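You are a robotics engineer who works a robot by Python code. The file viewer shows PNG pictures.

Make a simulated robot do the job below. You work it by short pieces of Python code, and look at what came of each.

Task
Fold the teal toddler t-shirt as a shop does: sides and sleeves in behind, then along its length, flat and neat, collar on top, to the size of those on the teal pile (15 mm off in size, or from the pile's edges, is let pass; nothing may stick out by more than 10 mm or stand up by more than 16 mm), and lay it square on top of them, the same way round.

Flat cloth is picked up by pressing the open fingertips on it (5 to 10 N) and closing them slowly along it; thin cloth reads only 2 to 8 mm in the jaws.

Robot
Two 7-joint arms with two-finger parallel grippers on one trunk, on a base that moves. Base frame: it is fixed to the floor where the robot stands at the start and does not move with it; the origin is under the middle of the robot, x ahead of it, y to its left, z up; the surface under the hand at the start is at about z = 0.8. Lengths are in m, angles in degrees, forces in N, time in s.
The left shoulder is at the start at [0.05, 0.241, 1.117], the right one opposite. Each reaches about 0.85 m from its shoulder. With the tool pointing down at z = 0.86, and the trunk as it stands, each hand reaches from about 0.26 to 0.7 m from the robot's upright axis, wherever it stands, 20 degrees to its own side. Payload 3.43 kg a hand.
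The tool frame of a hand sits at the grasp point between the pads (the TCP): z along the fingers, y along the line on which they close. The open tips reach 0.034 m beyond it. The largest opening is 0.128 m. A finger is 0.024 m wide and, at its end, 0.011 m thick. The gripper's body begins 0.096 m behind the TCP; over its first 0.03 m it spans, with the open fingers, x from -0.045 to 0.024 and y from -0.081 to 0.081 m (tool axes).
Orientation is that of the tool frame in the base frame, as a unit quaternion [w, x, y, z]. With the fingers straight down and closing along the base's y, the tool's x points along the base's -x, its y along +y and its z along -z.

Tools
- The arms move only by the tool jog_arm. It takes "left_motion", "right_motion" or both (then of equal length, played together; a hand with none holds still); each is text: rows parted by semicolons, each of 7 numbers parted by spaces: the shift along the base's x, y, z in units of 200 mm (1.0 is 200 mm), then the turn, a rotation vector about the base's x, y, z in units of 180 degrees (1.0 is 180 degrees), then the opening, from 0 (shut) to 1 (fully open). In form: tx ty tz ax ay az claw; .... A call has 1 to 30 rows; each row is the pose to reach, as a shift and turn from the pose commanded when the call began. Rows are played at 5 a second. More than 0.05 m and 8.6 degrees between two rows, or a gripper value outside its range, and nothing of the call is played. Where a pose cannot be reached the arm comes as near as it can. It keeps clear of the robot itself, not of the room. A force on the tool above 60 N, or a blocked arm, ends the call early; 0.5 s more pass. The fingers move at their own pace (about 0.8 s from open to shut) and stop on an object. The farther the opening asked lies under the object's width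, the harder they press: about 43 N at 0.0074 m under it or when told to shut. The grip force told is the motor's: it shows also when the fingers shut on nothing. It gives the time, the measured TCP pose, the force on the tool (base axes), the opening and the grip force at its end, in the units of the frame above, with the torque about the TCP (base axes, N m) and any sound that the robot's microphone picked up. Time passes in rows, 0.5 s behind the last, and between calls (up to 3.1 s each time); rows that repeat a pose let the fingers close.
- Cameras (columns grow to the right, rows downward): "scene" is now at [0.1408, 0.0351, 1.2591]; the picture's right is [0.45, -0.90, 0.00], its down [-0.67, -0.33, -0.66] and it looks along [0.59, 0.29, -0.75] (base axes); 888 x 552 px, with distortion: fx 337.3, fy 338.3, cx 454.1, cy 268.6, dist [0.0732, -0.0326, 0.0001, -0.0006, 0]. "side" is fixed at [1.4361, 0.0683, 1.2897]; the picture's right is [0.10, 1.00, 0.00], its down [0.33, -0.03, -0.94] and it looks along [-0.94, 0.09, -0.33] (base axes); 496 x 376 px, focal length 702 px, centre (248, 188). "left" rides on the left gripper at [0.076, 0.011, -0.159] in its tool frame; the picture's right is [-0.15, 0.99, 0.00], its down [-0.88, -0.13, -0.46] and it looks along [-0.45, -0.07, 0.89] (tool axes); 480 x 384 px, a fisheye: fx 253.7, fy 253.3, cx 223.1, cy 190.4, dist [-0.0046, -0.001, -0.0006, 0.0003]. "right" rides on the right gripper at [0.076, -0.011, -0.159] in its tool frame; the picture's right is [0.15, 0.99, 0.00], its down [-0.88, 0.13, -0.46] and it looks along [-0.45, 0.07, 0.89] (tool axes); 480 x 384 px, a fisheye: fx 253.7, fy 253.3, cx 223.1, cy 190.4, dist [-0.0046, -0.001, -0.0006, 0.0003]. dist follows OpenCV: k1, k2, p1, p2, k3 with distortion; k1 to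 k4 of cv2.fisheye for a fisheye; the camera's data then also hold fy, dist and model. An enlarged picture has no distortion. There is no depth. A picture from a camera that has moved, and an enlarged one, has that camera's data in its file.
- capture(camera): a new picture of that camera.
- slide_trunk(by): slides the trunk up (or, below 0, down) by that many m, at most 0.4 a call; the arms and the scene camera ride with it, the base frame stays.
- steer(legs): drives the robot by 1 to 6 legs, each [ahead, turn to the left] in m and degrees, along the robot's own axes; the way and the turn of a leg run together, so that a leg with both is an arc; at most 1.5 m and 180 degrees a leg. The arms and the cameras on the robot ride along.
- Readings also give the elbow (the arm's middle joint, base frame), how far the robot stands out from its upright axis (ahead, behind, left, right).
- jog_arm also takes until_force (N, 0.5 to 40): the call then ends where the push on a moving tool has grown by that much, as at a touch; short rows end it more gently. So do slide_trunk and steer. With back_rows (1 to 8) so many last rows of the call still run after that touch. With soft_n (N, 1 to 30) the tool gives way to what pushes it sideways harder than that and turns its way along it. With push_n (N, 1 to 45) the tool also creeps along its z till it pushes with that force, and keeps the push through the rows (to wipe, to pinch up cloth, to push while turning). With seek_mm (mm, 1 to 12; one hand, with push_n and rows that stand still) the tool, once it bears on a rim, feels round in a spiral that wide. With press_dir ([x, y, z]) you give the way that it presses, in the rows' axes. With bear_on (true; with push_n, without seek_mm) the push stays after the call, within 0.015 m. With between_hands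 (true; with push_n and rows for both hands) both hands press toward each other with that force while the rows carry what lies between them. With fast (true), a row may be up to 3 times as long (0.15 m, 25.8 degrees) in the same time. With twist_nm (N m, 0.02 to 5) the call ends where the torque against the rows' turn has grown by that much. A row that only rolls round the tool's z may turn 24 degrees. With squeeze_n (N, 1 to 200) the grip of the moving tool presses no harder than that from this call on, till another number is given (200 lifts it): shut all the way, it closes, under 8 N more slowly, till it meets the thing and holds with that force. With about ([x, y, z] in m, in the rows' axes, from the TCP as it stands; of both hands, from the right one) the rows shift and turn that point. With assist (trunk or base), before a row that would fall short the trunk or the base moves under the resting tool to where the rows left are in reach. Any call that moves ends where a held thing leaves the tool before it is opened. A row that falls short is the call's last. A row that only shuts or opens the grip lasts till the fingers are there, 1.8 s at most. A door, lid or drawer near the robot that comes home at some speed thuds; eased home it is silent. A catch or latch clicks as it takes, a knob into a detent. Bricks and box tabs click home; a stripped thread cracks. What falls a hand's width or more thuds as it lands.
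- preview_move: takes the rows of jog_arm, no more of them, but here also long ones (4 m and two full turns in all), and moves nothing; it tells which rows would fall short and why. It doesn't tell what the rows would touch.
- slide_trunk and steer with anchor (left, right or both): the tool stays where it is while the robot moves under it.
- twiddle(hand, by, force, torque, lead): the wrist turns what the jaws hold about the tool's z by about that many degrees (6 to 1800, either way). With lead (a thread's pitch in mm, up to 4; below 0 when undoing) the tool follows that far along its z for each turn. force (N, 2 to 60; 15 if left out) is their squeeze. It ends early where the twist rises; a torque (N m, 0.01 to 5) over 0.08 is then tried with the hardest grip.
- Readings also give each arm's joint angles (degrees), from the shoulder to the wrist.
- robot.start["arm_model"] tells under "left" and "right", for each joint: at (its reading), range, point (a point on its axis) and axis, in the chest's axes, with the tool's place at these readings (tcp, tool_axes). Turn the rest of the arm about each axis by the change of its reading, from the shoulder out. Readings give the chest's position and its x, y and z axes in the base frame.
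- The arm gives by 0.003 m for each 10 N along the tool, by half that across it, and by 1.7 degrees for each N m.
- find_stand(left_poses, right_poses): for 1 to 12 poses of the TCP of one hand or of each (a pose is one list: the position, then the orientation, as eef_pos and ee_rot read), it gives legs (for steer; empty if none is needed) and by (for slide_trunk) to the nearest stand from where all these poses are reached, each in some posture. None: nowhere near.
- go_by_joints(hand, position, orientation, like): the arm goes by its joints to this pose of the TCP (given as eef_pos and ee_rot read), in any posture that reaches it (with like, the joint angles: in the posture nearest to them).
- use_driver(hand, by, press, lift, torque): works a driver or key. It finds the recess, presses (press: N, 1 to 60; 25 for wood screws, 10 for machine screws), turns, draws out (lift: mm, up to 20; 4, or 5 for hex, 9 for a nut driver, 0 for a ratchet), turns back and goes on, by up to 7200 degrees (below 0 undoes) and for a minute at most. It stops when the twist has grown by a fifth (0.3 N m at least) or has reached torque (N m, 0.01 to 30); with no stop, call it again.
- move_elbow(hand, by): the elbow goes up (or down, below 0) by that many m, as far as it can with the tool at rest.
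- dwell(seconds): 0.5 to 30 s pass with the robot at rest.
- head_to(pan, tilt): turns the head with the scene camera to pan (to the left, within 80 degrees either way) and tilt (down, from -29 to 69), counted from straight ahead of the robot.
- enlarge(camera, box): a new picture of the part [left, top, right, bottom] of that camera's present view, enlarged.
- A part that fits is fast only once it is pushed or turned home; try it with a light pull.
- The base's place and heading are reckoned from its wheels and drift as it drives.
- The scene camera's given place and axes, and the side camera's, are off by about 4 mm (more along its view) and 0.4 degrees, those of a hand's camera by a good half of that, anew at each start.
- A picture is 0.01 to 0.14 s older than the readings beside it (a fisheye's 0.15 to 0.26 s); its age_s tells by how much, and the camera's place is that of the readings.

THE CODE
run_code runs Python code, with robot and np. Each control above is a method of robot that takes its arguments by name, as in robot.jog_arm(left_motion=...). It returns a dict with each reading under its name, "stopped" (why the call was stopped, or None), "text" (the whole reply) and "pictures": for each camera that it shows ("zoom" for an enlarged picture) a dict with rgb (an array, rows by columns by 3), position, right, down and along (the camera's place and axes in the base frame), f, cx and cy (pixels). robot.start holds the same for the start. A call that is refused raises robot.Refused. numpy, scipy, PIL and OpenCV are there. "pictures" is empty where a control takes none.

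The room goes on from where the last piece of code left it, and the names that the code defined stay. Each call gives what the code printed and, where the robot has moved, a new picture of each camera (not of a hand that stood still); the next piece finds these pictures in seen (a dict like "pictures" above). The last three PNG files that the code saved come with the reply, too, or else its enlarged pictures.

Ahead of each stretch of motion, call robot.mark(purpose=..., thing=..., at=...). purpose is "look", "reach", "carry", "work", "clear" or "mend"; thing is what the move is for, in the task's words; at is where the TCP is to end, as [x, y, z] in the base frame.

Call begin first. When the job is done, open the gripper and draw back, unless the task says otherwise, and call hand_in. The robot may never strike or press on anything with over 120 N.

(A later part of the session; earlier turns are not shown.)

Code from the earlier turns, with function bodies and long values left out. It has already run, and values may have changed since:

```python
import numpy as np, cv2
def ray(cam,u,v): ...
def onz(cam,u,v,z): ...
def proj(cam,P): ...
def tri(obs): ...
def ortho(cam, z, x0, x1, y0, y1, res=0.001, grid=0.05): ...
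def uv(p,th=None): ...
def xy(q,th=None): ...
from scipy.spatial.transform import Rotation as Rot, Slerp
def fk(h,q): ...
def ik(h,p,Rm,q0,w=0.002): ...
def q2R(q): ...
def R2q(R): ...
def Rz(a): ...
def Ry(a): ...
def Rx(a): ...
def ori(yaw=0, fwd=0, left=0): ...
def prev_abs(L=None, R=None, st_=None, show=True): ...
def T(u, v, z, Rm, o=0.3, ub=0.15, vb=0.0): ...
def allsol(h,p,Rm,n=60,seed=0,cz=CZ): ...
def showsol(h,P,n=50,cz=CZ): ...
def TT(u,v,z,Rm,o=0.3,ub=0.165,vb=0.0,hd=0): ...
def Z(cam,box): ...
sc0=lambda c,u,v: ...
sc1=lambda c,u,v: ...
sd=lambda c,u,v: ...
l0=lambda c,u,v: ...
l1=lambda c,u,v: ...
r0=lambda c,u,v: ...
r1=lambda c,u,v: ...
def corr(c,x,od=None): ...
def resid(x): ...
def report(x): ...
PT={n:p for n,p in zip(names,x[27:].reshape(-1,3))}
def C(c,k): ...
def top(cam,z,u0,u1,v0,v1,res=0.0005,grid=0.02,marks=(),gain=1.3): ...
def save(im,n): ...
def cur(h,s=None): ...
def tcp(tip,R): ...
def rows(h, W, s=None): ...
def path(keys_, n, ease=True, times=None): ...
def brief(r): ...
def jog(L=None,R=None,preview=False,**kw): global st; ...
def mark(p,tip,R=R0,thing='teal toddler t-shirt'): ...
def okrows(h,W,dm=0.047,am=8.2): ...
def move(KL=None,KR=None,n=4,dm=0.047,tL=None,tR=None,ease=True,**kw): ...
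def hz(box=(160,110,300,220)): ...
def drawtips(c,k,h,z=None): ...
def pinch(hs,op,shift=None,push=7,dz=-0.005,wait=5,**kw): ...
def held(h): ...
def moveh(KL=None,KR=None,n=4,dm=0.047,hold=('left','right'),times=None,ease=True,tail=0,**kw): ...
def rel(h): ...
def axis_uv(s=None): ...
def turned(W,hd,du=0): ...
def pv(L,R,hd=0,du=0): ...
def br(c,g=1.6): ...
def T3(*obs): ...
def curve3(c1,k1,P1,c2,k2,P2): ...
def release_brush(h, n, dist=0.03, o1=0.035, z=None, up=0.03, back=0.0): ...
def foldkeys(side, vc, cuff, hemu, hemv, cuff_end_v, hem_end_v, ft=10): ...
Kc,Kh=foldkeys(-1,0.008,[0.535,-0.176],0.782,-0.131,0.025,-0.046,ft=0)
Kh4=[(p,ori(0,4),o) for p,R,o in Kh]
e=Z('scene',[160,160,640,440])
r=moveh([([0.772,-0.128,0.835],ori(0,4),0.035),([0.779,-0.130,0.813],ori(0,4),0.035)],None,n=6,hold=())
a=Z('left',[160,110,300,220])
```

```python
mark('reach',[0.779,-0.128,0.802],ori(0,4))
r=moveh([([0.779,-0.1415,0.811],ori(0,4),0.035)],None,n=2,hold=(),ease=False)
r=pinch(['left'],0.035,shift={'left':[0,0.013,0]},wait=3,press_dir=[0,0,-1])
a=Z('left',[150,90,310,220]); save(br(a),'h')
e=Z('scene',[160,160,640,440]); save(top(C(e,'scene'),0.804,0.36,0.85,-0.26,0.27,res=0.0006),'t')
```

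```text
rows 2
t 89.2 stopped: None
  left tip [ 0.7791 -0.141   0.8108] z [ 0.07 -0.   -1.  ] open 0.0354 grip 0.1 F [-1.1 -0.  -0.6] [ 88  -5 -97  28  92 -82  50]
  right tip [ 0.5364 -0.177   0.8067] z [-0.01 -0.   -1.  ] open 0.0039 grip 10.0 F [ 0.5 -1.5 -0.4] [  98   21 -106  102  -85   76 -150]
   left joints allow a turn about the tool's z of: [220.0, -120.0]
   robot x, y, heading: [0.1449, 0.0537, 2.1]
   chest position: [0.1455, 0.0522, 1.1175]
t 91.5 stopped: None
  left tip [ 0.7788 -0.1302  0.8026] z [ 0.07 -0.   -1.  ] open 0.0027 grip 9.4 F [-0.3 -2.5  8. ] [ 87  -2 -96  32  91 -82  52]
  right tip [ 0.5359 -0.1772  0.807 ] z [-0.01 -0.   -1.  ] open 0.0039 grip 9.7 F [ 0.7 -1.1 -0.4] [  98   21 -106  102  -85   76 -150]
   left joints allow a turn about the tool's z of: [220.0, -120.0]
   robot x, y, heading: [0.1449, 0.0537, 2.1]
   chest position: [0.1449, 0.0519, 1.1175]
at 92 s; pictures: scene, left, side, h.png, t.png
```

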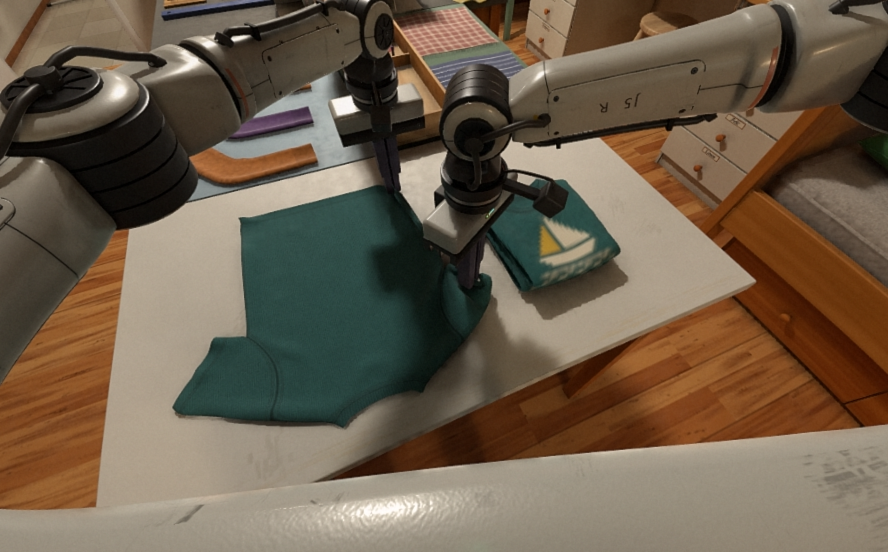

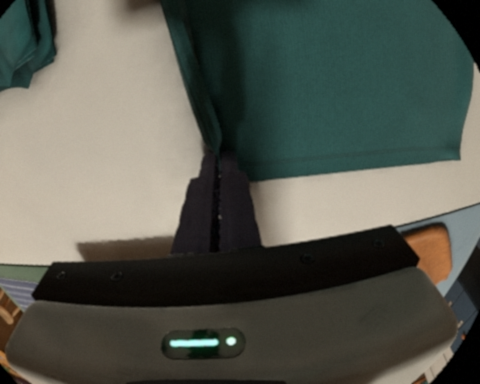

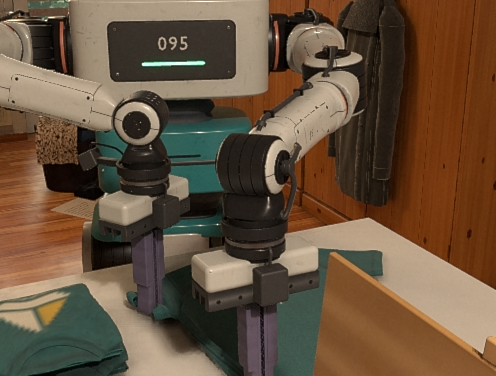

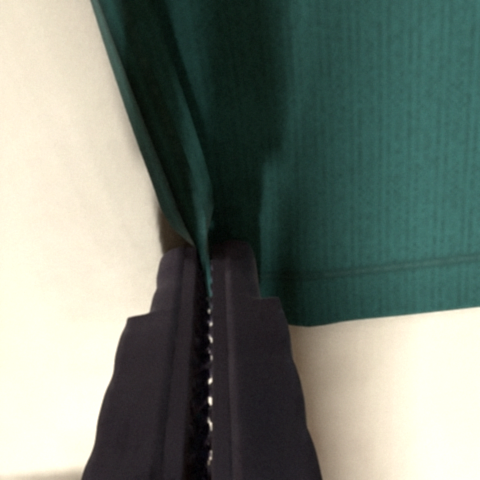

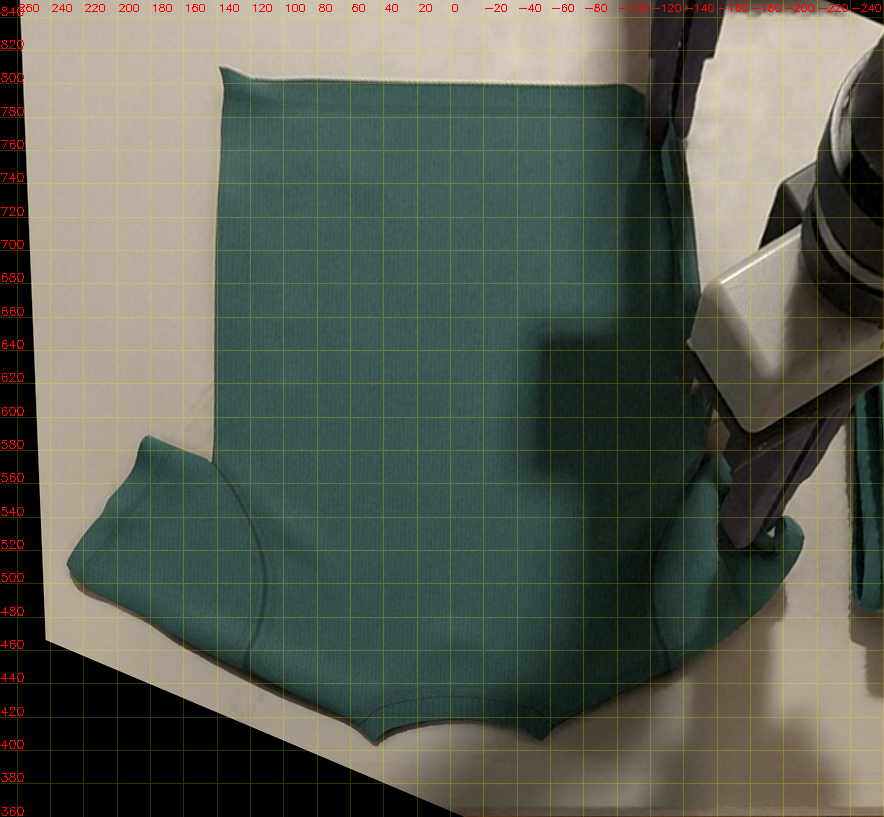

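```python
KR=[([0.533,-0.172,0.835],ori(28,-2),0),([0.531,-0.145,0.875],ori(17,-6),0),([0.531,-0.09,0.903],ori(0,-8),0),([0.531,-0.025,0.868],ori(-20,-3),0),([0.531,0.012,0.812],ori(-32,0),0)]
KL=[([0.779,-0.127,0.813],ori(0,4),0),([0.779,-0.116,0.826],ori(0,4),0),([0.779,-0.097,0.835],ori(0,4),0),([0.779,-0.076,0.826],ori(0,4),0),([0.779,-0.065,0.810],ori(0,4),0)]
jog(KL,KR,preview=True)
mark('work',[0.531,0.012,0.812],ori(-32))
r=moveh(KL,KR,n=20,times=[0,0.7,1.6,2.8,4,5])
e=Z('scene',[160,160,640,440]); save(top(C(e,'scene'),0.806,0.36,0.85,-0.26,0.27,res=0.0006),'t')
f=Z('side',[110,230,420,376]); save(br(f,1.4),'s')
```

```text
preview: every row is in reach
rows 20
t 96.0 stopped: None
  left tip [ 0.7794 -0.0629  0.8058] z [ 0.07  0.   -1.  ] open 0.0027 grip 9.2 F [-0.4 -0.9  2.7] [ 88  14 -96  54  88 -82  58]
  right tip [0.5313 0.0123 0.8114] z [-0.  0. -1.] open 0.0039 grip 9.1 F [-1.  -2.1 -0.8] [ 102  -12 -108   84  -75   71  -74]
   left joints allow a turn about the tool's z of: [230.0, -110.0]
   right joints allow a turn about the tool's z of: [120.0, -100.0]
   robot x, y, heading: [0.1449, 0.0537, 2.1]
   chest position: [0.1453, 0.052, 1.1175]
at 96 s; pictures: scene, right, left, side, t.png, s.png
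```

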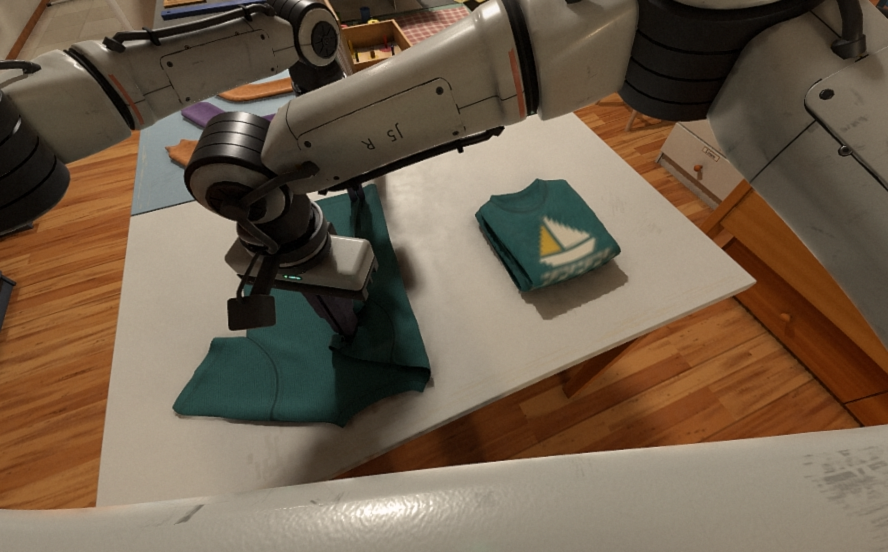

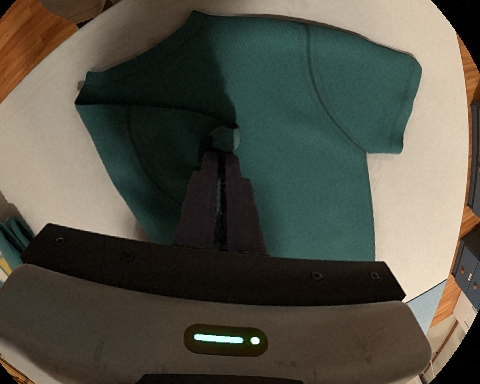

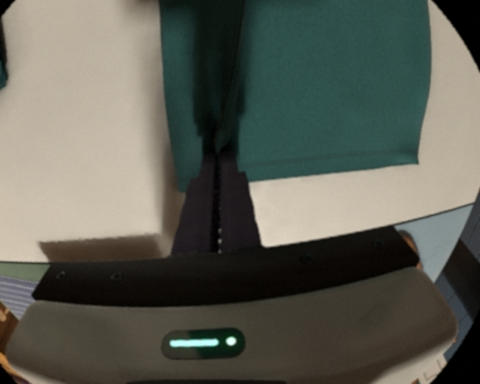

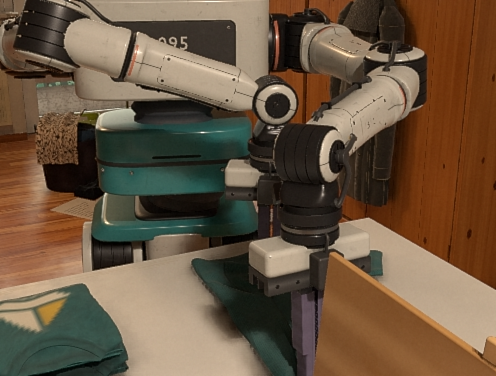

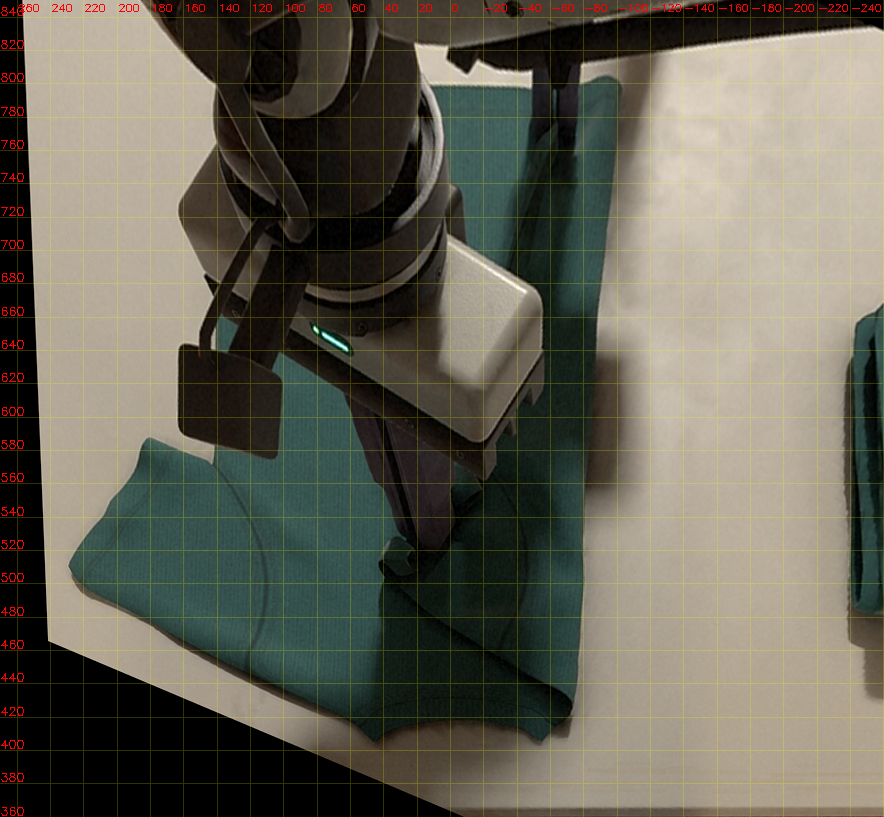

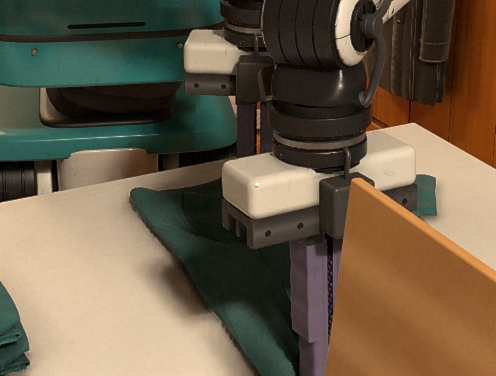

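```python
a=Z('right',[55,50,255,200]); g=Z('scene',[320,300,450,435]); b=Z('left',[130,40,290,200])
save(np.hstack([br(a,1.8),br(b,2.0)]),'h'); save(br(g,2.2),'g')
save(np.hstack([top(C(g,'scene'),0.808,0.39,0.56,-0.11,0.07,res=0.0004,grid=0.01,gain=2.2),top(C(seen['right'],'right'),0.808,0.39,0.56,-0.11,0.07,res=0.0004,grid=0.01,gain=2.2)]),'t')
```

```text
at 96 s; pictures: h.png, g.png, t.png
```

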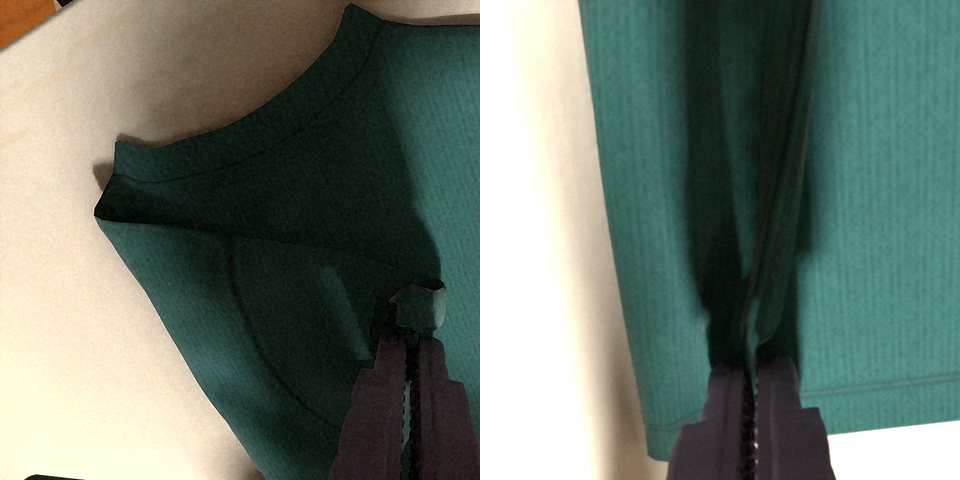

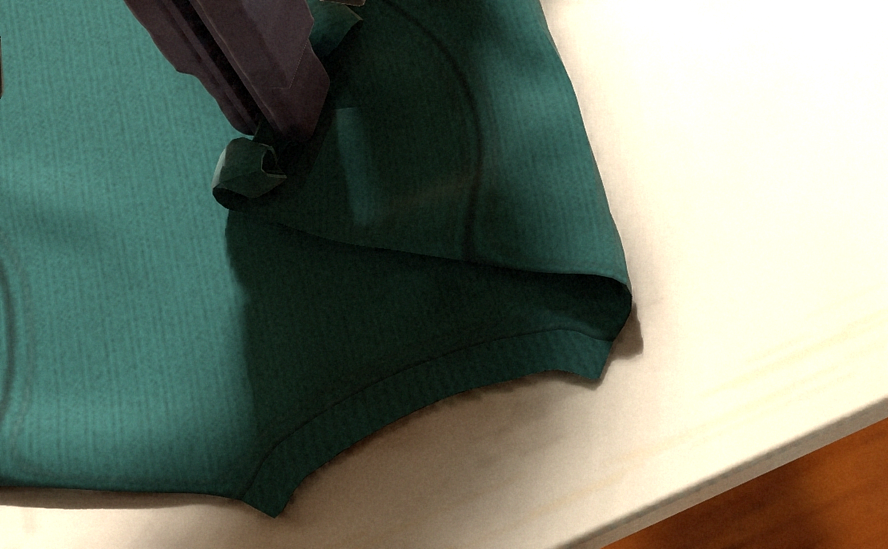

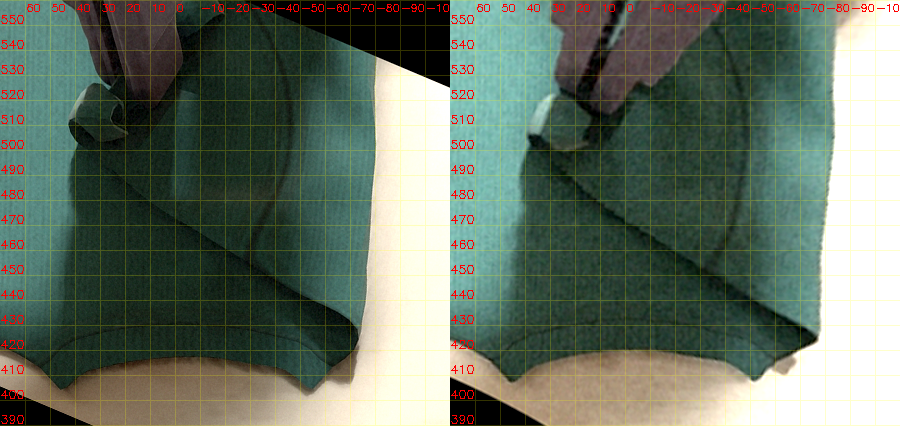

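```python
mark('work',[0.531,-0.006,0.812],ori(-32))
KR=[([0.531,-0.008,0.828],ori(-29),0),([0.531,-0.026,0.836],ori(-27),0),([0.531,-0.006,0.812],ori(-32),0)]
KL=[([0.779,-0.063,0.814],ori(0,4),0),([0.779,-0.058,0.816],ori(0,4),0),([0.779,-0.050,0.811],ori(0,4),0)]
r=moveh(KL,KR,n=9,times=[0,1,2,3.3])
e=Z('scene',[160,160,640,440]); save(top(C(e,'scene'),0.807,0.38,0.83,-0.16,0.27,res=0.0005,gain=1.7),'t')
```

```text
rows 9
t 98.1 stopped: None
  left tip [ 0.7788 -0.0507  0.8112] z [ 0.07  0.   -1.  ] open 0.0027 grip 8.7 F [ 0.1 -0.3 -1. ] [ 90  17 -98  58  90 -82  59]
  right tip [ 0.5315 -0.006   0.8126] z [-0. -0. -1.] open 0.0039 grip 9.5 F [-1.1 -1.2  0.8] [ 103   -9 -109   87  -75   70  -75]
   left joints allow a turn about the tool's z of: [230.0, -110.0]
   right joints allow a turn about the tool's z of: [160.0, -100.0]
   robot x, y, heading: [0.1449, 0.0537, 2.1]
   chest position: [0.1455, 0.0522, 1.1171]
at 98 s; pictures: scene, right, left, side, t.png
```

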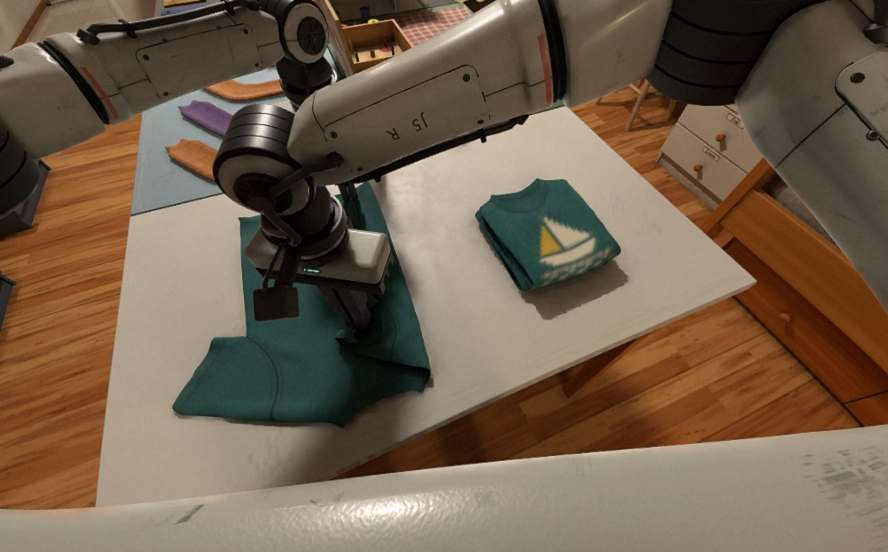

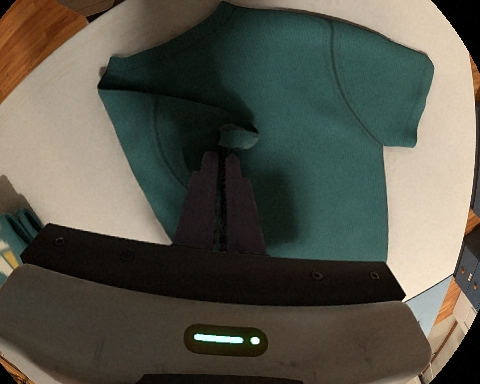

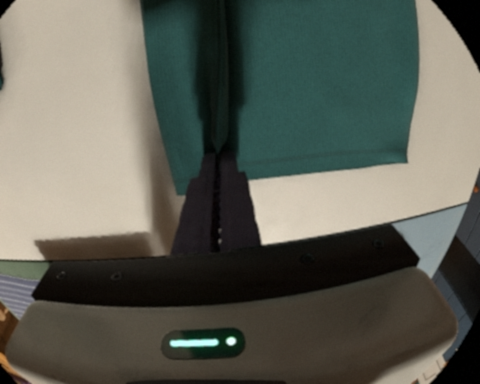

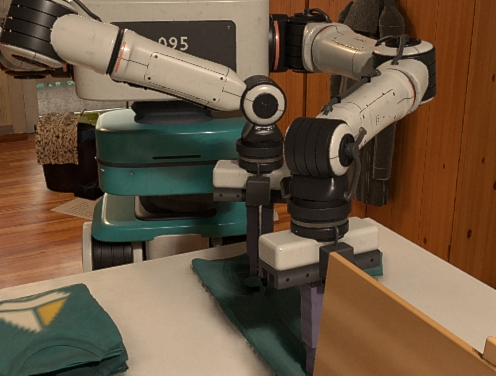

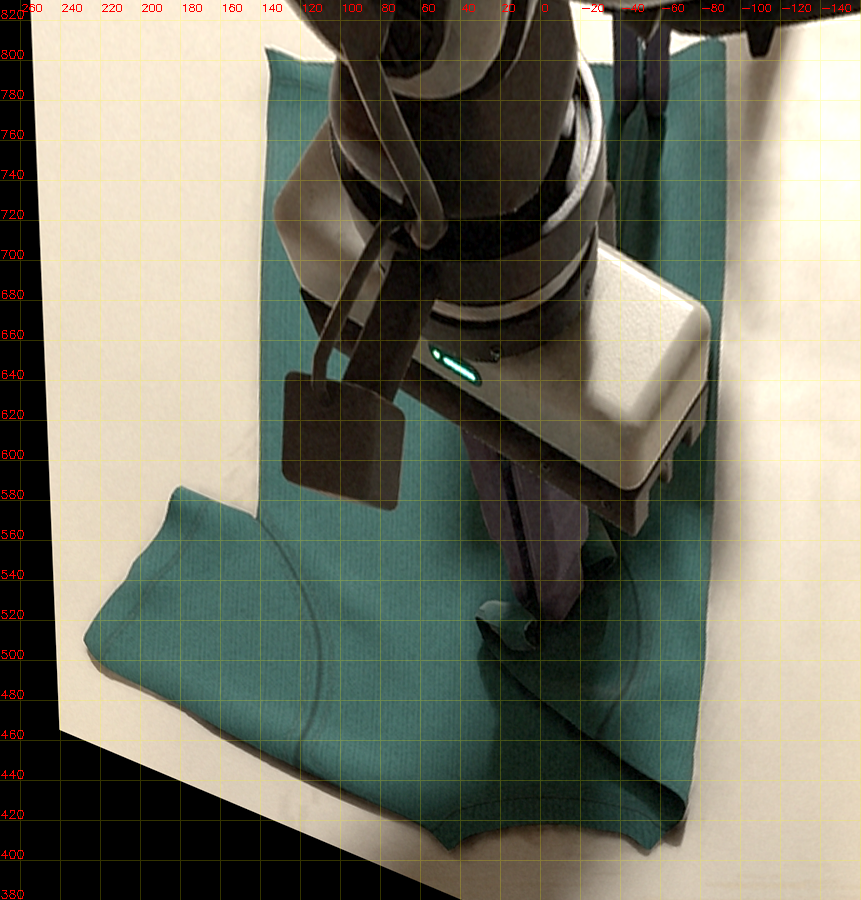

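```python
mark('mend',[0.527,-0.007,0.812],ori(-26))
KR=[([0.529,-0.035,0.85],ori(-20,-3),0),([0.525,-0.085,0.885],ori(0,-8),0),([0.525,-0.04,0.86],ori(-14,-4),0),([0.527,-0.007,0.812],ori(-26),0)]
r=moveh(None,KR,n=14,times=[0,1,2.2,3.4,4.6])
e=Z('scene',[160,160,640,440]); save(top(C(e,'scene'),0.807,0.38,0.83,-0.16,0.27,res=0.0005,gain=1.7),'t')
```

```text
rows 14
t 101.2 stopped: None
  left tip [ 0.779  -0.0502  0.8108] z [ 0.07  0.   -1.  ] open 0.0027 grip 8.7 F [ 0.5 -0.6 -0.4] [ 90  17 -98  58  90 -82  59]
  right tip [ 0.5264 -0.0068  0.8118] z [-0. -0. -1.] open 0.0039 grip 8.7 F [-1.1 -1.9  1.4] [ 103   -8 -109   88  -76   70  -80]
   right joints allow a turn about the tool's z of: [170.0, -90.0]
   robot x, y, heading: [0.1449, 0.0537, 2.1]
   chest position: [0.1455, 0.0522, 1.1169]
at 101 s; pictures: scene, right, side, t.png
```

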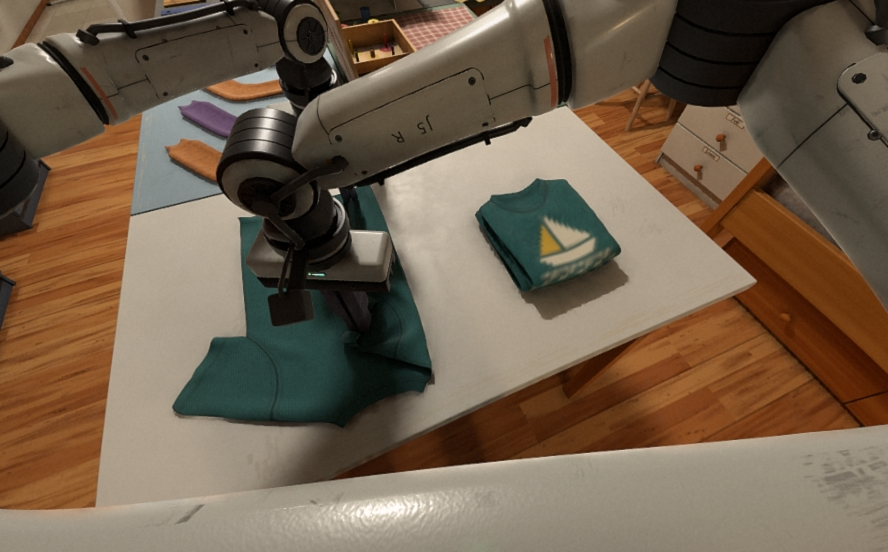

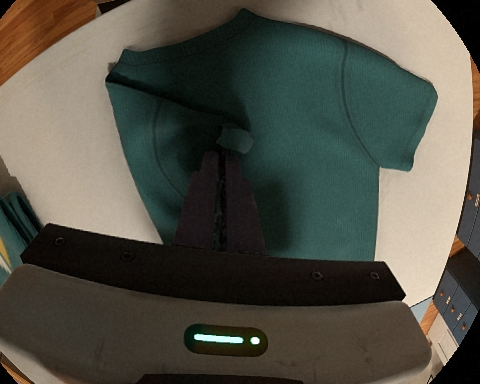

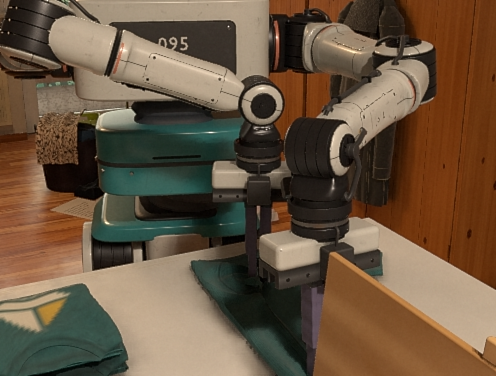

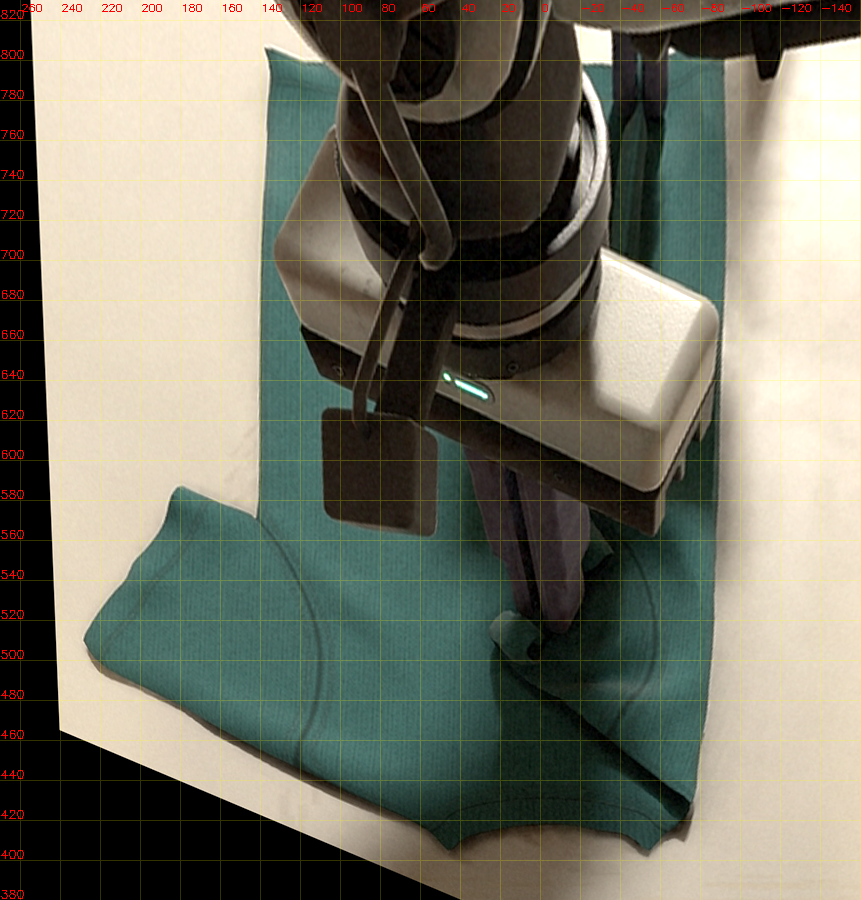

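```python
L=release_brush('left',(0,1),dist=0.028,o1=0.03,z=0.8085,up=0.05)
Rr=release_brush('right',(0.44,0.9),dist=0.028,o1=0.03,z=0.8085,up=0.05)
# lean the right hand a little so that its wrist trails
Rr=[(p,Rot.from_rotvec(np.radians(min(7,i*1.0))*np.array([0.9,-0.44,0])).as_matrix()@R,o) for i,(p,R,o) in enumerate(Rr)]
Rr=[(p+[0,0,(o/2+0.011)*np.sin(np.radians(min(7,i*1.0)))],R,o) for i,(p,R,o) in enumerate(Rr)]
jog(L,Rr,preview=True)
mark('clear',Rr[-1][0],Rr[-1][1])
r=jog(L,Rr)
a=Z('left',[100,0,330,200]); b=Z('right',[60,20,330,230]); save(np.hstack([br(a,1.7),br(b,1.7)]),'h')
```

```text
preview: every row is in reach
t 103.7 stopped: None
  left tip [ 0.7789 -0.0037  0.8586] z [ 0.07  0.   -1.  ] open 0.0297 grip 0.0 F [ 1.   0.3 -0.9] [ 94  26 -95  67  91 -87  58]
  right tip [0.547  0.0346 0.8612] z [ 0.05  0.11 -0.99] open 0.0300 grip 0.1 F [-0.1 -1.1 -1.5] [ 105   -9 -103   85  -74   70  -80]
   left joints allow a turn about the tool's z of: [230.0, -110.0]
   right joints allow a turn about the tool's z of: [160.0, -90.0]
   robot x, y, heading: [0.1449, 0.0537, 2.1]
   chest position: [0.1457, 0.0521, 1.1169]
at 104 s; pictures: scene, right, left, side, h.png
```

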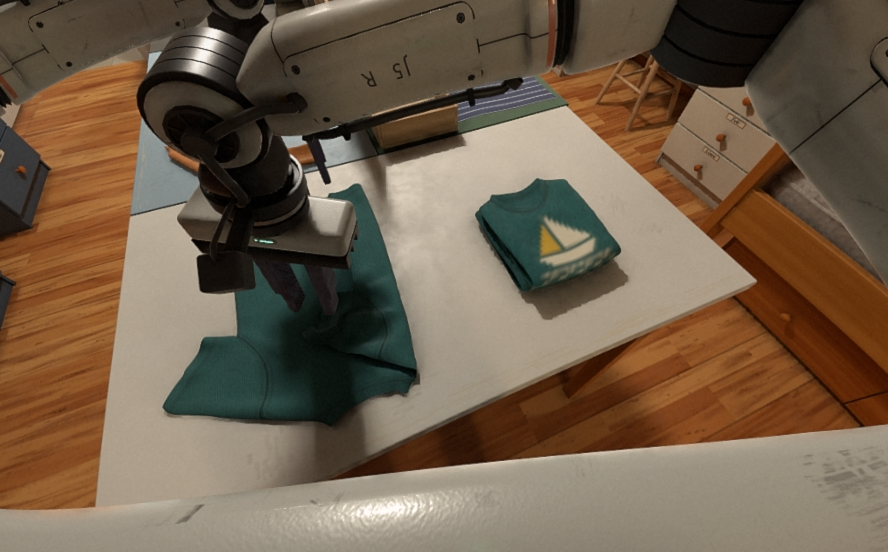

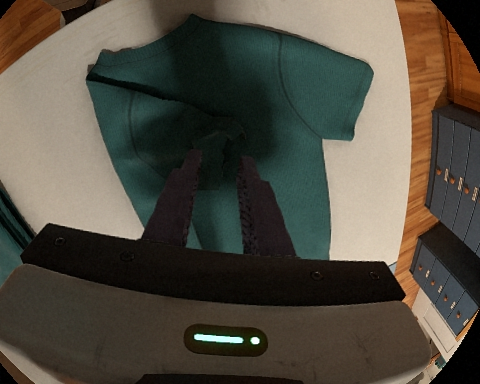

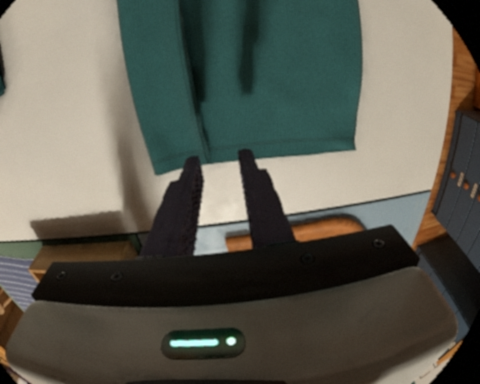

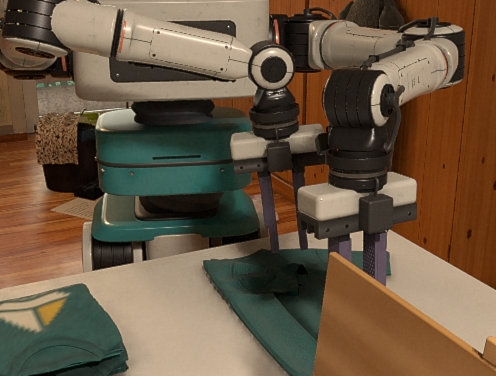

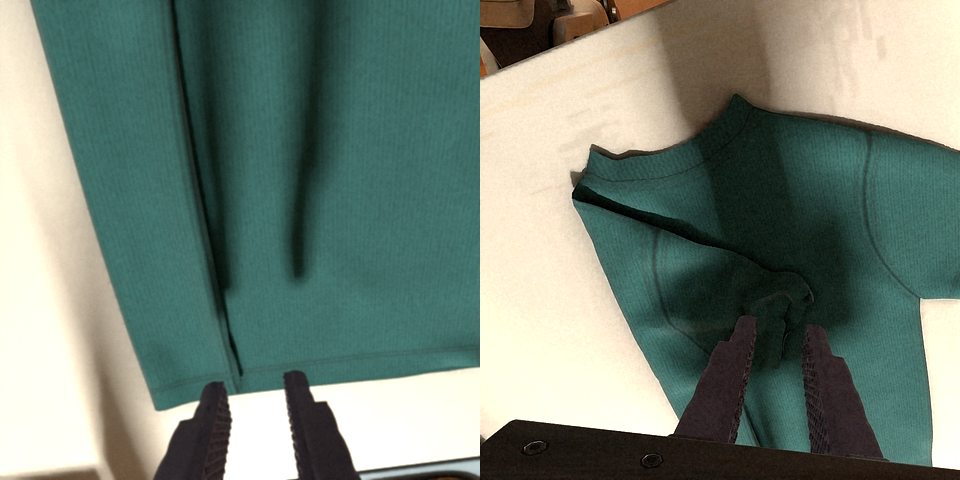

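```python
def gam(c,g=0.55,k=1.15): return np.clip(255*(c['rgb']/255.)**g*k,0,255).astype(np.uint8)
b=Z('right',[150,85,270,205]); f=Z('side',[195,240,335,346]); g=Z('scene',[280,280,430,400])
save(gam(b,0.5,1.4),'h'); save(gam(f),'s'); save(gam(g,0.5,1.4),'g')
```

```text
at 104 s; pictures: h.png, s.png, g.png
```

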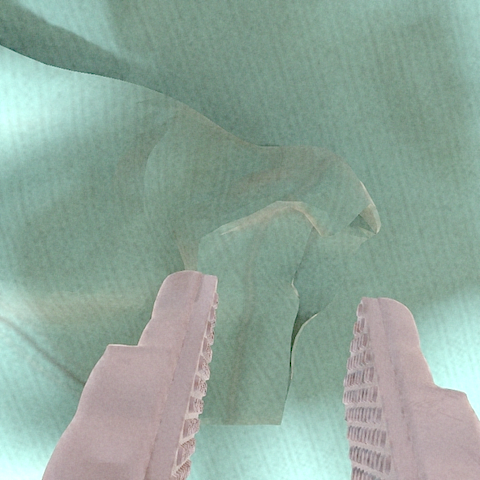

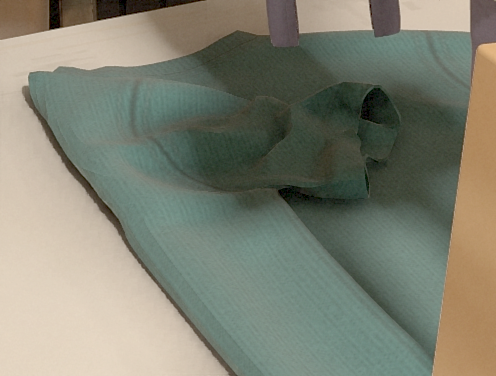

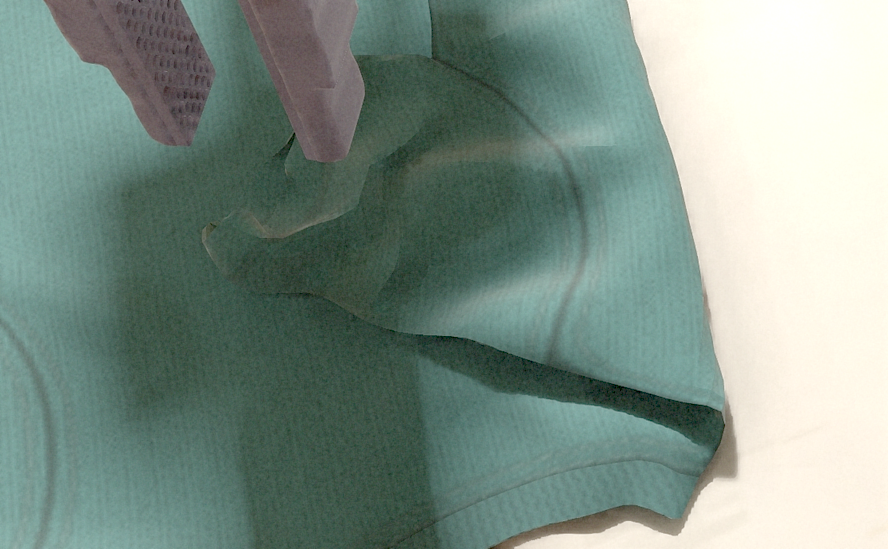

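```python
print(T3((f,'side',378,86),(b,'right',366,190),(g,'scene',207,228)))
print(T3((f,'side',340,84),(b,'right',298,203),(g,'scene',270,238)))
print(T3((f,'side',366,197),(b,'right',281,424)))
print('seam',T3((f,'side',137,107),(g,'scene',560,340)), 'corner',T3((f,'side',30,73),(g,'scene',724,410)))
save(np.hstack([top(C(g,'scene'),0.82,0.46,0.60,-0.05,0.08,res=0.0003,grid=0.01,gain=3),top(C(b,'right'),0.82,0.46,0.60,-0.05,0.08,res=0.0003,grid=0.01,gain=3)]),'t')
```

```text
(array([0.5344, 0.0643, 0.8273]), [0.0011, 0.0029, 0.003])
(array([0.5281, 0.0483, 0.8277]), [0.0003, 0.0007, 0.0008])
(array([0.5942, 0.0243, 0.811 ]), [0.0001, 0.0001])
seam (array([ 0.4728, -0.0209,  0.8076]), [0.0011, 0.0011]) corner (array([ 0.4331, -0.0568,  0.8141]), [0.0004, 0.0004])
at 104 s; pictures: t.png
```

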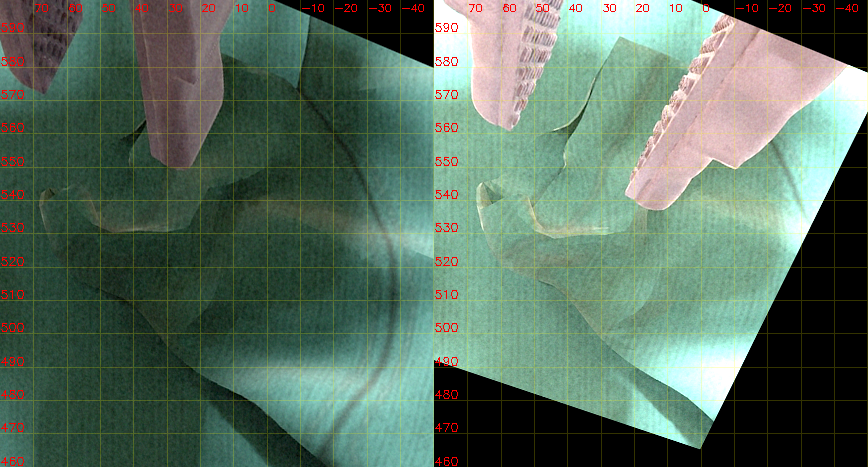

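```python
KL=[([0.765,0.02,0.868],ori(0,4),0.02),([0.63,0.04,0.862],ori(-10,0),0.014),([0.556,0.043,0.828],ori(-15),0.014),([0.55,0.044,0.8115],ori(-15),0.014),([0.518,0.054,0.8095],ori(-15),0.014),([0.514,0.055,0.8055],ori(-15),0.014)]
KR=[([0.55,-0.09,0.885],ori(-28),0.035),([0.62,-0.23,0.89],ori(-35),0.035),([0.68,-0.28,0.885],ori(-39),0.035)]+[([0.68,-0.28,0.885],ori(-39),0.035)]*3
jog(KL,KR,preview=True)
mark('mend',[0.514,0.055,0.8055],ori(-15))
r=moveh(KL,KR,n=25,hold=(),times=[0,5,11,15,17.5,22.5,25],ease=False)
r=moveh([([0.514,0.055,0.83],ori(-15),0.02),([0.56,0.0,0.87],ori(-45),0.035),([0.585,-0.055,0.875],ori(-70),0.035)],None,n=8,hold=())
f=Z('side',[195,240,335,346]); save(gam(f),'s')
```

```text
preview: every row is in reach
rows 25
t 109.2 stopped: None
  left tip [0.5139 0.055  0.8059] z [-0.01 -0.   -1.  ] open 0.0129 grip 0.0 F [1.  1.6 2.6] [ 90  47 -99 131  84 -83  86]
  right tip [ 0.6793 -0.2802  0.8847] z [ 0.  0. -1.] open 0.0360 grip 0.0 F [ 0.4 -0.5  0.2] [ 103   14 -108   59  -72   84 -117]
   left joints allow a turn about the tool's z of: [260.0, -80.0]
   right joints allow a turn about the tool's z of: [300.0, -50.0]
   robot x, y, heading: [0.1449, 0.0537, 2.1]
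   chest position: [0.1456, 0.0521, 1.1175]
rows 12
t 112.0 stopped: None
  left tip [ 0.5853 -0.0557  0.8743] z [ 0. -0. -1.] open 0.0357 grip 0.1 F [-0.7 -0.4 -0.6] [ 96  27 -93 103  95 -89  23]
  right tip [ 0.6794 -0.2799  0.885 ] z [ 0.  0. -1.] open 0.0360 grip 0.1 F [0.1 0.7 0.4] [ 103   14 -108   59  -72   84 -117]
   left joints allow a turn about the tool's z of: [190.0, -150.0]
   robot x, y, heading: [0.1449, 0.0537, 2.1]
   chest position: [0.1456, 0.0521, 1.1173]
at 112 s; pictures: scene, right, left, side, s.png
```

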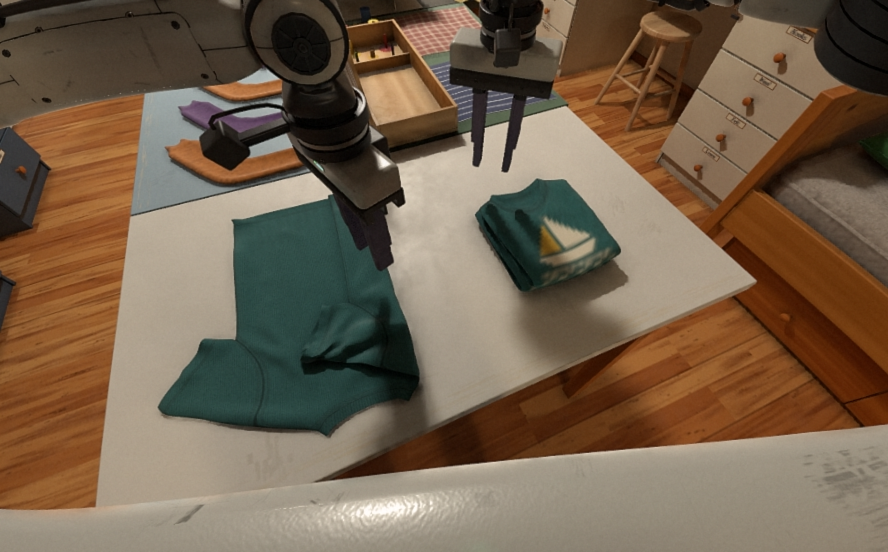

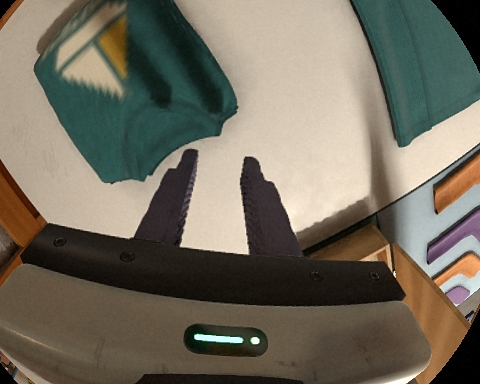

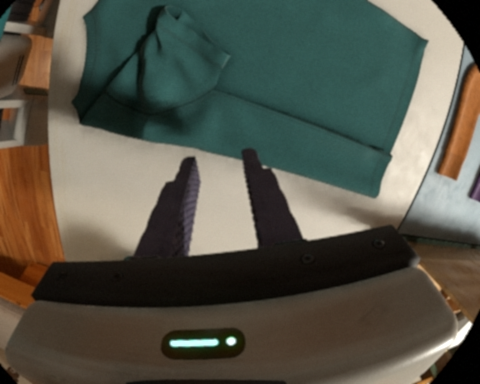

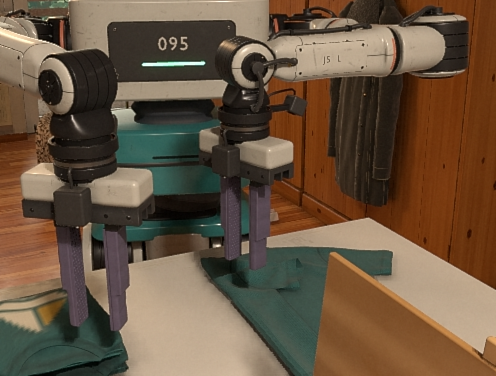

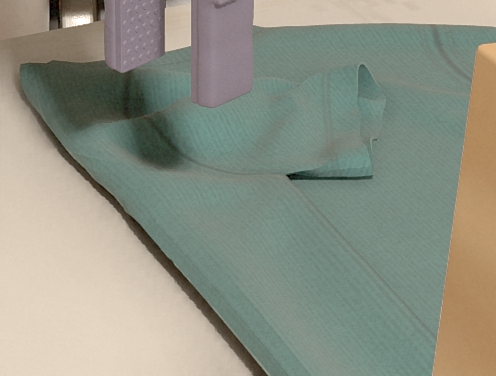

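```python
e=Z('scene',[150,170,450,445]); save(top(C(e,'scene'),0.805,0.36,0.83,-0.14,0.28,res=0.0005,gain=1.6),'t')
save(gam(e,0.7,1.2),'e')
a=Z('left',[70,0,260,150]); save(gam(a,0.7,1.2),'h')
print(T3((f,'side',361,65),(seen['left'],'left',166,6),(seen['scene'],'scene',303,356)))
```

```text
(array([0.5053, 0.0729, 0.8219]), [0.0012, 0.0023, 0.0012])
at 112 s; pictures: t.png, e.png, h.png
```

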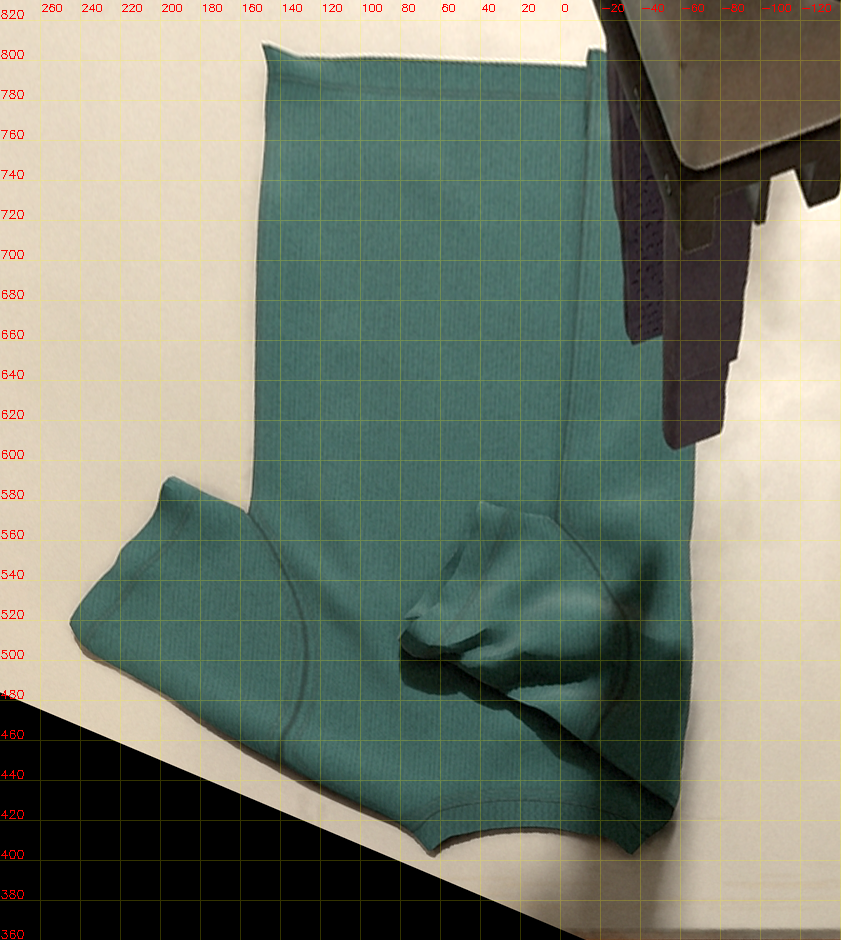

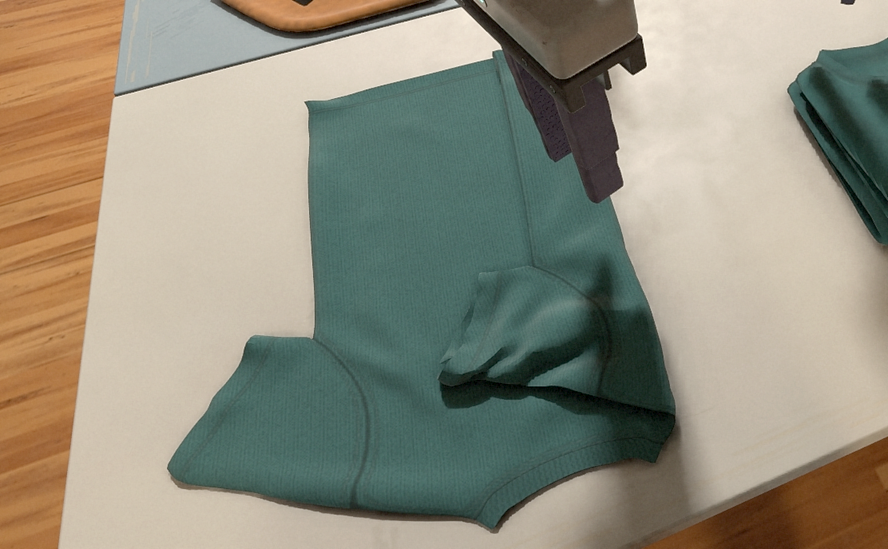

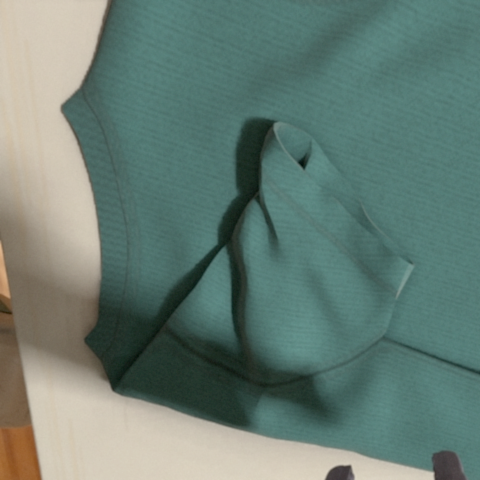

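```python
mark('reach',[0.53,0.22,0.875],ori(-32))
r=robot.steer(legs=[[0,38]]); st=r; brief(r)
jog([([0.53,0.22,0.81],ori(-36),.035),([0.52,0.1,0.91],ori(0,-8),0),([0.515,-0.015,0.815],ori(28),0),([0.53,-0.055,0.82],ori(28,3,-7),.03)],
    [([0.78,0.137,0.80],ori(0,4),.035),([0.78,0.085,0.84],ori(0,4),0),([0.78,0.04,0.81],ori(0,4),0),([0.78,0.0,0.81],ori(0,4),.03)],preview=True)
```

```text
t 114.5 stopped: None
  left tip [0.5268 0.2226 0.874 ] z [ 0.  0. -1.] open 0.0357 grip 0.1 F [ 0.1 -0.7  0.5] [ 96  27 -93 103  95 -89  24]
  right tip [0.7397 0.1048 0.885 ] z [ 0.    0.01 -1.  ] open 0.0360 grip 0.1 F [-0.8 -0.9  0.2] [ 103   14 -108   59  -72   84 -117]
   robot x, y, heading: [0.1461, 0.0511, 40.6]
   chest position: [0.1455, 0.0522, 1.1173]
preview: every row is in reach
at 114 s; pictures: scene, right, left, side
```

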